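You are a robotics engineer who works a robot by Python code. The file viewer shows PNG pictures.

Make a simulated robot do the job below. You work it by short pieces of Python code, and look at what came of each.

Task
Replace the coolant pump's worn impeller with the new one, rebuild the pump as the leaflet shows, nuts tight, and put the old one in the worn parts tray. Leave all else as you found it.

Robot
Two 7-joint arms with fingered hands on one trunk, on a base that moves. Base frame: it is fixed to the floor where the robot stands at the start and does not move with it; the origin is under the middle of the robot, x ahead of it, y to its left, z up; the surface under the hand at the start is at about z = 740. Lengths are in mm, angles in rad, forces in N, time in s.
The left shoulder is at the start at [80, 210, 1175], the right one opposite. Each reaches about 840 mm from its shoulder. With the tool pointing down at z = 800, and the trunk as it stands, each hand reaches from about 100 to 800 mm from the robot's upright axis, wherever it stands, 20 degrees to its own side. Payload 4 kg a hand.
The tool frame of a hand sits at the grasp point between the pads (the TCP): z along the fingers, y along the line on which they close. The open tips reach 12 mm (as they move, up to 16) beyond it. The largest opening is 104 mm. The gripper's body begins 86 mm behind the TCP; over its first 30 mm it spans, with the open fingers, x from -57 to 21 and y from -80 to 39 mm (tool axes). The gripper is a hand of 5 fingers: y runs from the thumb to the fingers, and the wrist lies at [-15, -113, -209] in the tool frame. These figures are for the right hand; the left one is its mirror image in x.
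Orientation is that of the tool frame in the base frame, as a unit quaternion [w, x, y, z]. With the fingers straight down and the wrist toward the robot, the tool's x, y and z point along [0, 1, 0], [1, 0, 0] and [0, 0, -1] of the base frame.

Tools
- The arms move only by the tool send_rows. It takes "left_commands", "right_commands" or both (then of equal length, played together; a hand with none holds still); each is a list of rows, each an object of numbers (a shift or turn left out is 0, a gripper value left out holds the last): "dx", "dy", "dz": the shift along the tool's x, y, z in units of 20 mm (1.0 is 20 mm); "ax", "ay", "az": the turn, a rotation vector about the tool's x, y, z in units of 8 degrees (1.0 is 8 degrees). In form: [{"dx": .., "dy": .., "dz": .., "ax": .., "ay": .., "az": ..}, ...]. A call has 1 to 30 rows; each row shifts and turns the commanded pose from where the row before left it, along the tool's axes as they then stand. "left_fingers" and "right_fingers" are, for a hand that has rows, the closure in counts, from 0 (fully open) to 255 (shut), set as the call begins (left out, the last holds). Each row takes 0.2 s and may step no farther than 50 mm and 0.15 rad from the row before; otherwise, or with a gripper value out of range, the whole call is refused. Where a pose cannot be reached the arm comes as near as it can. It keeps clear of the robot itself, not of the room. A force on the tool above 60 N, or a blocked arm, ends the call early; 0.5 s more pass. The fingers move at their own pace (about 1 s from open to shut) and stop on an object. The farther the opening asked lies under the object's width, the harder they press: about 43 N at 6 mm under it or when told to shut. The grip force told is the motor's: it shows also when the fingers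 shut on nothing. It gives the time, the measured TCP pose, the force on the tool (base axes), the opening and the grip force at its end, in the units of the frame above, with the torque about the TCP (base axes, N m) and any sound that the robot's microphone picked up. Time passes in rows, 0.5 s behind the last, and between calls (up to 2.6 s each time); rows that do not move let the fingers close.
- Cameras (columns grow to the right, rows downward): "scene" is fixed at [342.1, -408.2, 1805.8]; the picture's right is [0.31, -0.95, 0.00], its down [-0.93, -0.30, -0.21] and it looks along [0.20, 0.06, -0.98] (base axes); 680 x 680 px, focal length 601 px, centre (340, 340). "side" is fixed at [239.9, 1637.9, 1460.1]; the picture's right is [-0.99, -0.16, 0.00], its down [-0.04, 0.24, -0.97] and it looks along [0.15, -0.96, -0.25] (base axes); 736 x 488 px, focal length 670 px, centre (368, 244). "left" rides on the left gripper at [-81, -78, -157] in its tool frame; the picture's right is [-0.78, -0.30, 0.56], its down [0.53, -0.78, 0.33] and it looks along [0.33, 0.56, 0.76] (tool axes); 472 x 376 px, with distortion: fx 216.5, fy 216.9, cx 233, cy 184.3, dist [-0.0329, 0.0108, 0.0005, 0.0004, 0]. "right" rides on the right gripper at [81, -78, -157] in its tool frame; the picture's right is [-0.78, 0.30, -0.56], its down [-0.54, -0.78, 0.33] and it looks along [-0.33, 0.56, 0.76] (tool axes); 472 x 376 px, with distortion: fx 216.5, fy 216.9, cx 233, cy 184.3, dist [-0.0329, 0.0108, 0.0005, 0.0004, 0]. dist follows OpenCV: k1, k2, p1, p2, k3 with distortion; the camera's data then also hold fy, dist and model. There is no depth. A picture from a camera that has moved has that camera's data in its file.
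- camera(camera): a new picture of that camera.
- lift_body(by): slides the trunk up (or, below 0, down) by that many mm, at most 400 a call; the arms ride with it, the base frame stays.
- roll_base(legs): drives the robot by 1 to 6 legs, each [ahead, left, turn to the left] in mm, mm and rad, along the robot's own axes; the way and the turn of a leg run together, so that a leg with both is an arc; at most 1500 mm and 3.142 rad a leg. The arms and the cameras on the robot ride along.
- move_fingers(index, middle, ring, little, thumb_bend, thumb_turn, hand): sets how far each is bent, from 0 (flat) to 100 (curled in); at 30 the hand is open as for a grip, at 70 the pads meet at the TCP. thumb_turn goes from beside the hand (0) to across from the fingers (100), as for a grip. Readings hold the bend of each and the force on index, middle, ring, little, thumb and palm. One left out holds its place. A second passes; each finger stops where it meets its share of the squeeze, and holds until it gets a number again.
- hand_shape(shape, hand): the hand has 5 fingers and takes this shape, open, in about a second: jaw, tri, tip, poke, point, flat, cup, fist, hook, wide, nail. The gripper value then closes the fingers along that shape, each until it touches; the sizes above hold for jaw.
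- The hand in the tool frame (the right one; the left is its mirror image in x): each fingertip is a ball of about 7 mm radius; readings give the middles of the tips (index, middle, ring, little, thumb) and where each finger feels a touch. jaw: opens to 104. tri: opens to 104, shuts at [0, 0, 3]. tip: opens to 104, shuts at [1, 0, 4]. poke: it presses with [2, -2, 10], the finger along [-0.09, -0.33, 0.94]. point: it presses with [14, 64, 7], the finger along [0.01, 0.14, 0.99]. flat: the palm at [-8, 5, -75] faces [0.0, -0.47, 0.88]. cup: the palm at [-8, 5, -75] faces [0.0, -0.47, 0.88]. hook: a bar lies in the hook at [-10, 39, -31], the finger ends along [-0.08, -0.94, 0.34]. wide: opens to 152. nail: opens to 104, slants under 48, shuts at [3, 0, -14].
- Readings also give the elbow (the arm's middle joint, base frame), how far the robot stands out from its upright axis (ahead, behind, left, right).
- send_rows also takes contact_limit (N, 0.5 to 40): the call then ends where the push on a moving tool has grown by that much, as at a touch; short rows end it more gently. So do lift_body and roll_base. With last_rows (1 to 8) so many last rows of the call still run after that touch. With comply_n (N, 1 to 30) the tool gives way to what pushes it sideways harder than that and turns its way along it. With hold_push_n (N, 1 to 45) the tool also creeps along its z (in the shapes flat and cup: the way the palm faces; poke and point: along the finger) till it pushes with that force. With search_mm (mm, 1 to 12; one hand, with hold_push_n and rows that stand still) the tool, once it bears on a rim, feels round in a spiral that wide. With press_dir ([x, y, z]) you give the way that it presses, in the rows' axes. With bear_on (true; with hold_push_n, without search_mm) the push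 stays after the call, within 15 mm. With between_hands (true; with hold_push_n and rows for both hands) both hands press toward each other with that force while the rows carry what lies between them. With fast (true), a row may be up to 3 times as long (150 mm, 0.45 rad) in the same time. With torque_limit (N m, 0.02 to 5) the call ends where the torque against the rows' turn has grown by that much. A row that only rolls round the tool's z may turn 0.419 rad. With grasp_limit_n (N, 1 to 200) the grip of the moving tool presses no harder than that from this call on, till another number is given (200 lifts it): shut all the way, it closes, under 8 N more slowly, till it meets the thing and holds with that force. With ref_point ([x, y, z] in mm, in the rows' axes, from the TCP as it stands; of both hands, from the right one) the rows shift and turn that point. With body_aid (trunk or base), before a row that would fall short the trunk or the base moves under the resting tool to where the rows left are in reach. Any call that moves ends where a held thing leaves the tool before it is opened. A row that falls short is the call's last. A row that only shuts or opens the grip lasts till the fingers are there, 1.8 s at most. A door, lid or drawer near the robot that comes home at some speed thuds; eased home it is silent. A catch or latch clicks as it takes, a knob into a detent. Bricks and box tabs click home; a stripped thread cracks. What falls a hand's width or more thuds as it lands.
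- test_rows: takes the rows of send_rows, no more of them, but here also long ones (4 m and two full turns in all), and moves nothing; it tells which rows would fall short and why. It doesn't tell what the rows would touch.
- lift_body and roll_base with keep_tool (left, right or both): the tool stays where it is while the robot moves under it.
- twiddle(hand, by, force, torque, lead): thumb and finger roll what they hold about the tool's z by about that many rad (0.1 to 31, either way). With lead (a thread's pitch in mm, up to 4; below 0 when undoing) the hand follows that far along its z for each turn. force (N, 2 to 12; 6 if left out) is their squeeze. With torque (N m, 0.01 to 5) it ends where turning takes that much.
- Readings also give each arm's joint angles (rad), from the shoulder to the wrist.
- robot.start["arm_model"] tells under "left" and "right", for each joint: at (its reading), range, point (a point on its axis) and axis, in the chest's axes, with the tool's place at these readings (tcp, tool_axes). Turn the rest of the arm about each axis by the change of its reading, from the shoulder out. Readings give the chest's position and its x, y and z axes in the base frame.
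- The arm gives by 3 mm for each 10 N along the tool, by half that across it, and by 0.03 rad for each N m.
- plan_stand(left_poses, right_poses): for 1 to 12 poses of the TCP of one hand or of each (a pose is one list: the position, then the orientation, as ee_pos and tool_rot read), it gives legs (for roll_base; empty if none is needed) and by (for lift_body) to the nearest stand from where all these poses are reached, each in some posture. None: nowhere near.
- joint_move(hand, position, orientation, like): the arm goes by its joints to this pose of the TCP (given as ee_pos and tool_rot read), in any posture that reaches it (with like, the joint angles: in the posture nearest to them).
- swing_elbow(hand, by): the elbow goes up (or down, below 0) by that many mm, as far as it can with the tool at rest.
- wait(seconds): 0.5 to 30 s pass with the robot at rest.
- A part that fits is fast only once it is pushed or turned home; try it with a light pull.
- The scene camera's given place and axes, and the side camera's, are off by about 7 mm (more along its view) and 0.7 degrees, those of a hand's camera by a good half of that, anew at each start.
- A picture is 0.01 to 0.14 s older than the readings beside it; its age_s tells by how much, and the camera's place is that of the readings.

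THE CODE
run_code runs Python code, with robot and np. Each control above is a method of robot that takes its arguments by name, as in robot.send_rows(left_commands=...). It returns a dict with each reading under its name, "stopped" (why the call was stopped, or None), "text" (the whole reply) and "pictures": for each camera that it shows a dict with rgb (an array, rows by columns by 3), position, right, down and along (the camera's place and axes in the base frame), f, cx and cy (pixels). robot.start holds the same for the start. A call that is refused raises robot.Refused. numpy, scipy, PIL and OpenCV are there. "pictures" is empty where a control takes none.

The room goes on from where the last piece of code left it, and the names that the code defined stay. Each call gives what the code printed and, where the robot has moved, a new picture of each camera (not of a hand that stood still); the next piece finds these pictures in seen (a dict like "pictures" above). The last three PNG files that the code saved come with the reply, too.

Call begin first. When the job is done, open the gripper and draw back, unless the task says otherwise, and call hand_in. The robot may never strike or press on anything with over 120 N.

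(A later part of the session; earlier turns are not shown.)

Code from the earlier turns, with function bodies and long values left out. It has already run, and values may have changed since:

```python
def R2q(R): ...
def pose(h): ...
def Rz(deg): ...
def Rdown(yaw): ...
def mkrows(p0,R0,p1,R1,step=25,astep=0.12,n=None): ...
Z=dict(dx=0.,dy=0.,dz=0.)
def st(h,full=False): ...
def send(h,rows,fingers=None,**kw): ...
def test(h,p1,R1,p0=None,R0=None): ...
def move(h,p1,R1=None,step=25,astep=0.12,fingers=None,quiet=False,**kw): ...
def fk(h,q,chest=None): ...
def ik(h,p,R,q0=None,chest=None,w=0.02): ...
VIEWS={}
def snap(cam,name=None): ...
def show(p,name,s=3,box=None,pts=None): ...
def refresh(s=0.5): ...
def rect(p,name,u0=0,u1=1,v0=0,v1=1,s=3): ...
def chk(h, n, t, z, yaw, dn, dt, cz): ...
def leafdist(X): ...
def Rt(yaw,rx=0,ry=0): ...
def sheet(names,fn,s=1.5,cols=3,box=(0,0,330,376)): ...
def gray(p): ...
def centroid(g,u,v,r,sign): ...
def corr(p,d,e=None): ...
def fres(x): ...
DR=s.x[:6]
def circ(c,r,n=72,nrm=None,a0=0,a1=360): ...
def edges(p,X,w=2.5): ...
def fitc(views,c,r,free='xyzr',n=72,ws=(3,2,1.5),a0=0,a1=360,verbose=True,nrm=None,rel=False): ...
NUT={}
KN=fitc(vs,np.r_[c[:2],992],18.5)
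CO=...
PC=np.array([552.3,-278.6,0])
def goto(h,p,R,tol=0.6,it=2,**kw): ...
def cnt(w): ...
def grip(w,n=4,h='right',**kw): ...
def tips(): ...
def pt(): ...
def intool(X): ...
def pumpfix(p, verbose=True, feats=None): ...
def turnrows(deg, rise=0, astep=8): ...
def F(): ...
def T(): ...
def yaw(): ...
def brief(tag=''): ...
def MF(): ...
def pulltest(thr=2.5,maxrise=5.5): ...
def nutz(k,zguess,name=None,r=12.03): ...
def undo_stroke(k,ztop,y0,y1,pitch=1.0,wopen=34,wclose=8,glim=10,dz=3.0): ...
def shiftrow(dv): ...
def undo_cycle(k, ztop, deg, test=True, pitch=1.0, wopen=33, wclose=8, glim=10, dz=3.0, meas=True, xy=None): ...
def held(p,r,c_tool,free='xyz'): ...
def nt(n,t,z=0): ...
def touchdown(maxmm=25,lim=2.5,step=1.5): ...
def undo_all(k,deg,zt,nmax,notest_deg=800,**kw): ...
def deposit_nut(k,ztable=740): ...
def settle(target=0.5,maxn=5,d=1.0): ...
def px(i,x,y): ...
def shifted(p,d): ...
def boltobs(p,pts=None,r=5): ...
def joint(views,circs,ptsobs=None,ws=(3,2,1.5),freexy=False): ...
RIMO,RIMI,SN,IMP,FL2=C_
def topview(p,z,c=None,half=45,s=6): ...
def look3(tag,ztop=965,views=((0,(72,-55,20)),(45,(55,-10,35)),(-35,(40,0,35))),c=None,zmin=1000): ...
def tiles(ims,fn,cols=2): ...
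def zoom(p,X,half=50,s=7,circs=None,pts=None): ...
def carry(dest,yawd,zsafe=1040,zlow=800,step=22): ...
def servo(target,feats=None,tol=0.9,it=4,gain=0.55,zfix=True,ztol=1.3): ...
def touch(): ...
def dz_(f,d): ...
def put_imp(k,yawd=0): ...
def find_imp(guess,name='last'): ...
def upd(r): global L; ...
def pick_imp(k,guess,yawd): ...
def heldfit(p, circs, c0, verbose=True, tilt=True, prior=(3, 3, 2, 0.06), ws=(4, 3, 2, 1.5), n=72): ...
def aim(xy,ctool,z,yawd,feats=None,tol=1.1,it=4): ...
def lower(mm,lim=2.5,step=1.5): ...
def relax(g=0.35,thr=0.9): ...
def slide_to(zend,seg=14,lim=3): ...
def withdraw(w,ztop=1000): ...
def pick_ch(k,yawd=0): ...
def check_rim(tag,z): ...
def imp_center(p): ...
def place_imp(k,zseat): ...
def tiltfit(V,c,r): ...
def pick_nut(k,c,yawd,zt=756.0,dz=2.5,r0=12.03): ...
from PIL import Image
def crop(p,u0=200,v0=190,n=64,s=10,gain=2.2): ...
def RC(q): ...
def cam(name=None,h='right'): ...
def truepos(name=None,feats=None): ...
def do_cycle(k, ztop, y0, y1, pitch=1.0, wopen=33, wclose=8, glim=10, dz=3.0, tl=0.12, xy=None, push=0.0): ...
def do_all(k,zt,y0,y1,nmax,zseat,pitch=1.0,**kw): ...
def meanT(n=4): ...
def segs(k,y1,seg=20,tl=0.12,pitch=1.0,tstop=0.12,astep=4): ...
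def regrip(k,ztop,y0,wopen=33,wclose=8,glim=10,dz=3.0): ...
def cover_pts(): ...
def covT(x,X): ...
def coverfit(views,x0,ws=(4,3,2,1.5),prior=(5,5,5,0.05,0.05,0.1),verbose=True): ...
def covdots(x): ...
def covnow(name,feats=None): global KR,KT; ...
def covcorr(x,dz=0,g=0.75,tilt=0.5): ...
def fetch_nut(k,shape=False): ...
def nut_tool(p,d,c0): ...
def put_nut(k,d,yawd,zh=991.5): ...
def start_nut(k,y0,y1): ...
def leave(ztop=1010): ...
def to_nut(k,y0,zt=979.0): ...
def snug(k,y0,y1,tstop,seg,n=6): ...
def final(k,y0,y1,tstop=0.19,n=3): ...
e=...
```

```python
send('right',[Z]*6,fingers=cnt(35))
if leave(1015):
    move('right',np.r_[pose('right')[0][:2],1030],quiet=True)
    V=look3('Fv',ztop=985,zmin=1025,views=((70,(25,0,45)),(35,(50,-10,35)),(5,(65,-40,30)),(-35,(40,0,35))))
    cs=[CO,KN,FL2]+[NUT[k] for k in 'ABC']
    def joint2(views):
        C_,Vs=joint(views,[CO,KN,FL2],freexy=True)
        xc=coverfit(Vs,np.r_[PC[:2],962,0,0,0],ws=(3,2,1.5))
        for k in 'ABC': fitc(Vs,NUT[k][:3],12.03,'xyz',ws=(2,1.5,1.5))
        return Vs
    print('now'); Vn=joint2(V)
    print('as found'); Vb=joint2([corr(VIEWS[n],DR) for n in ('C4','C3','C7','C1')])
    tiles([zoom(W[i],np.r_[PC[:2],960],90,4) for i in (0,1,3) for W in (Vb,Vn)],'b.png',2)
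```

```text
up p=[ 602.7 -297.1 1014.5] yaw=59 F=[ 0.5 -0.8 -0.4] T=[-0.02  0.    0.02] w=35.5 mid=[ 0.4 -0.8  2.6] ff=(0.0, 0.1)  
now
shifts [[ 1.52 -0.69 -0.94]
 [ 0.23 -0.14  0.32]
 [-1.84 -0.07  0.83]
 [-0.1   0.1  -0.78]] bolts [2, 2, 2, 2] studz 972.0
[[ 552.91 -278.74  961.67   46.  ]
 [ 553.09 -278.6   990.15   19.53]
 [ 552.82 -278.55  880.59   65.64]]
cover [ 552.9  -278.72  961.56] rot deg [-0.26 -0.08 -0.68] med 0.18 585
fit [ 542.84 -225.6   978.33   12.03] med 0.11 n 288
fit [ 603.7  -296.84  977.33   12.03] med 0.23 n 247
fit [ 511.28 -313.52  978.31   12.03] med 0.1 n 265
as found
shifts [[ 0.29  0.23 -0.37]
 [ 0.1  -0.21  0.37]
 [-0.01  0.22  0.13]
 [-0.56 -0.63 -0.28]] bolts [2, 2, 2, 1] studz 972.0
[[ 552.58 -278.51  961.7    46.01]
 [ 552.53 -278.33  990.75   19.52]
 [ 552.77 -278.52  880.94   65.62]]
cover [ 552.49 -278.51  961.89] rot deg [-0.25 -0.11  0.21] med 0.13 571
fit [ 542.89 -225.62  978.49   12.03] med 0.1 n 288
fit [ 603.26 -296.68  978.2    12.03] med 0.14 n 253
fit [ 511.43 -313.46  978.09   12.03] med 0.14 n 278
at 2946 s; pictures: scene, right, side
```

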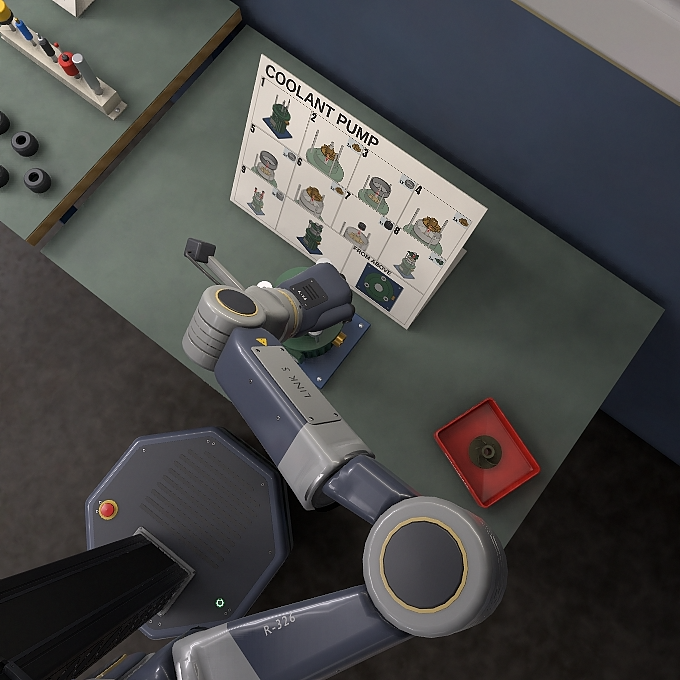

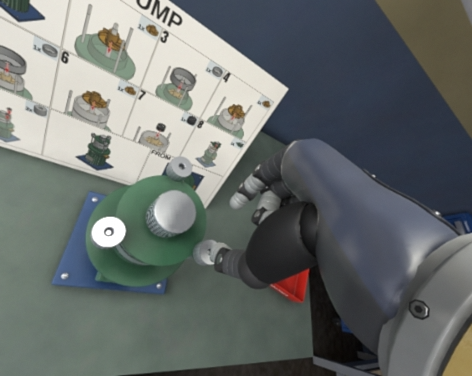

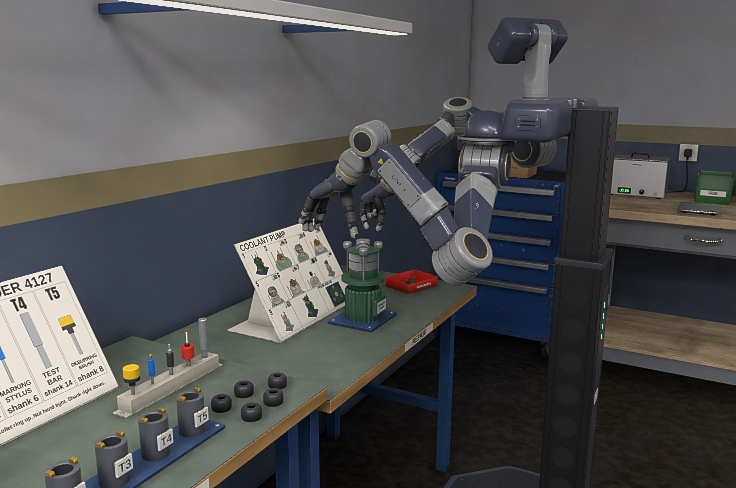

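```python
move('right',np.r_[pose('right')[0][:2],1100],quiet=True)
move('right',np.array([430,-430,1130.]),Rdown(0),quiet=True)
upd(robot.hand_shape(shape='jaw',hand='right'))
send('right',[Z]*5,fingers=0,grasp_limit_n=200); refresh(1.0); brief()
tiles([zoom(W[i],np.r_[PC[:2],960],90,3) for W in (Vb,Vn) for i in (0,1,3)],'b.png',3)
s0=robot.start['pictures']['scene']['rgb']; s1=snap('scene')['rgb']
Image.fromarray(np.hstack([s0,s1])).save('c.png')
d0=robot.start['pictures']['side']['rgb']; d1=snap('side')['rgb']
Image.fromarray(np.hstack([d0,d1])).save('d.png')
```

```text
p=[ 430.7 -429.2 1130.3] yaw=-0 F=[ 1.1  0.4 -0.3] T=[-0.03  0.    0.01] w=102.7 mid=[ 3.2 -0.4  2. ] ff=(0.0, 0.1)
at 2953 s; pictures: scene, right, side, b.png, c.png, d.png
```

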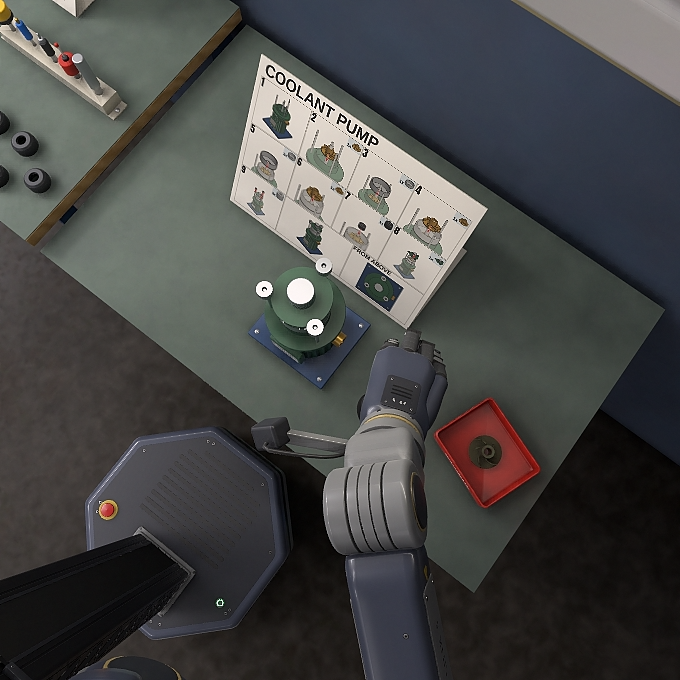

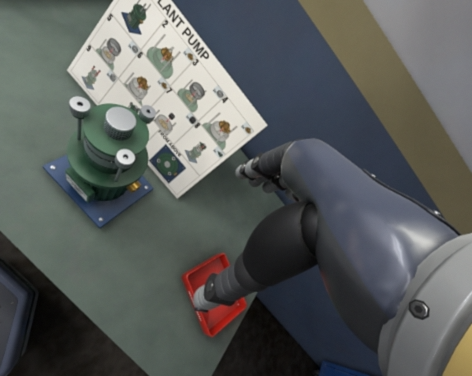

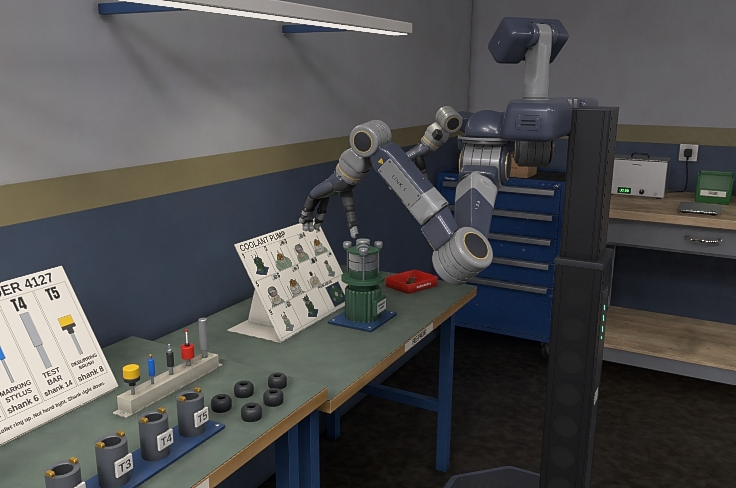

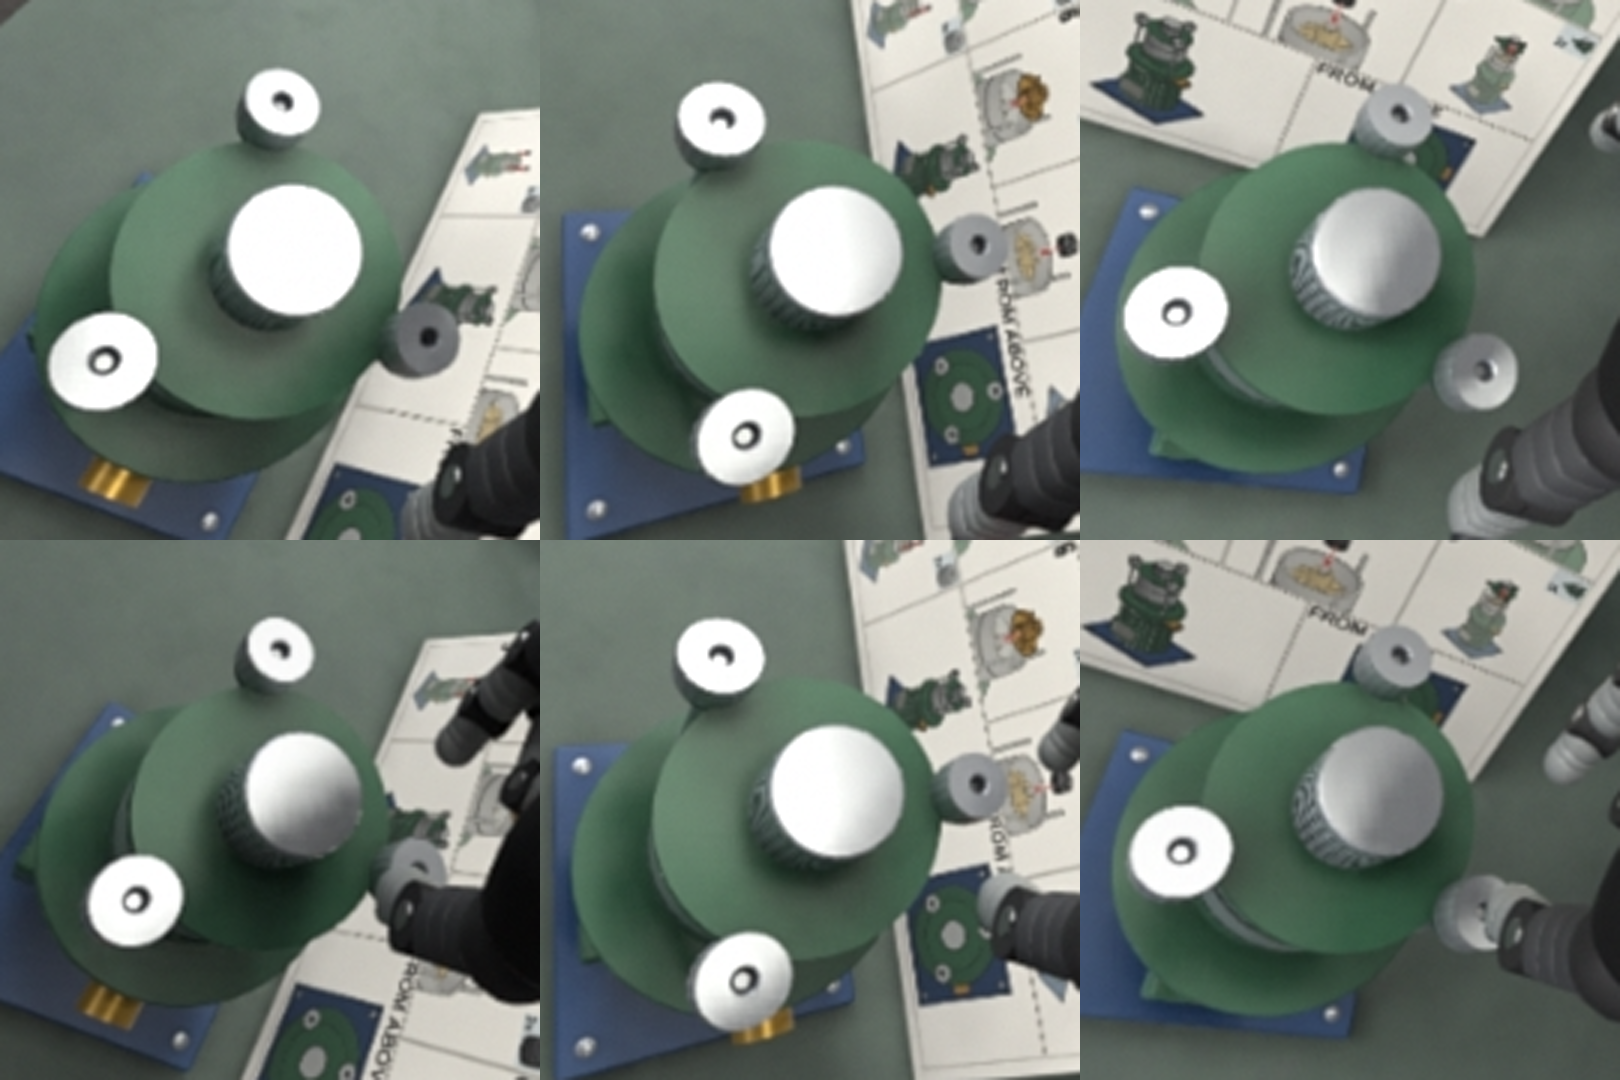

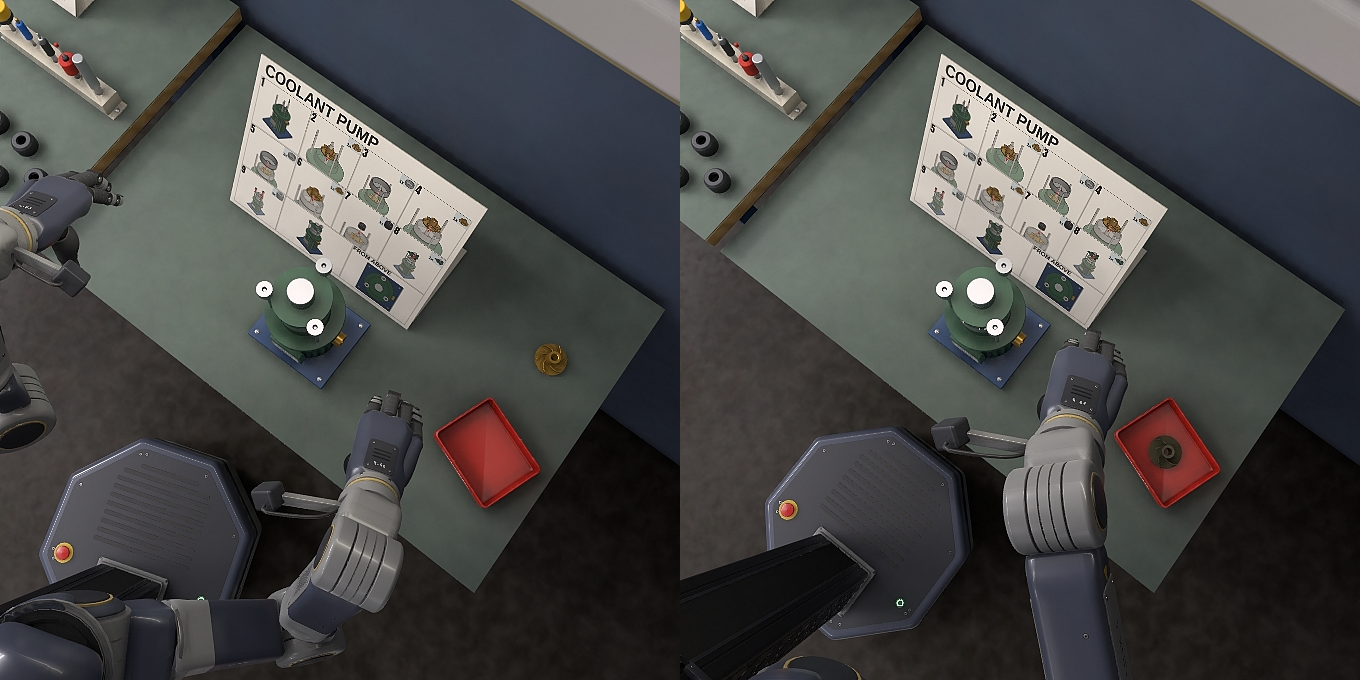

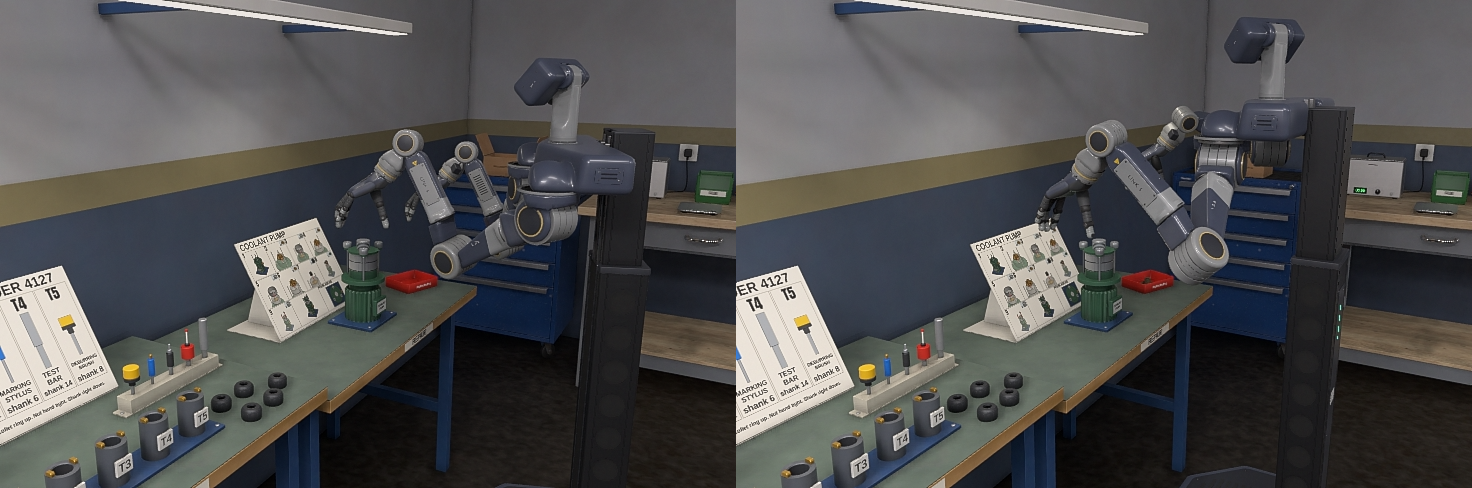

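Request:
hand_in()

```text
Handed in.
```

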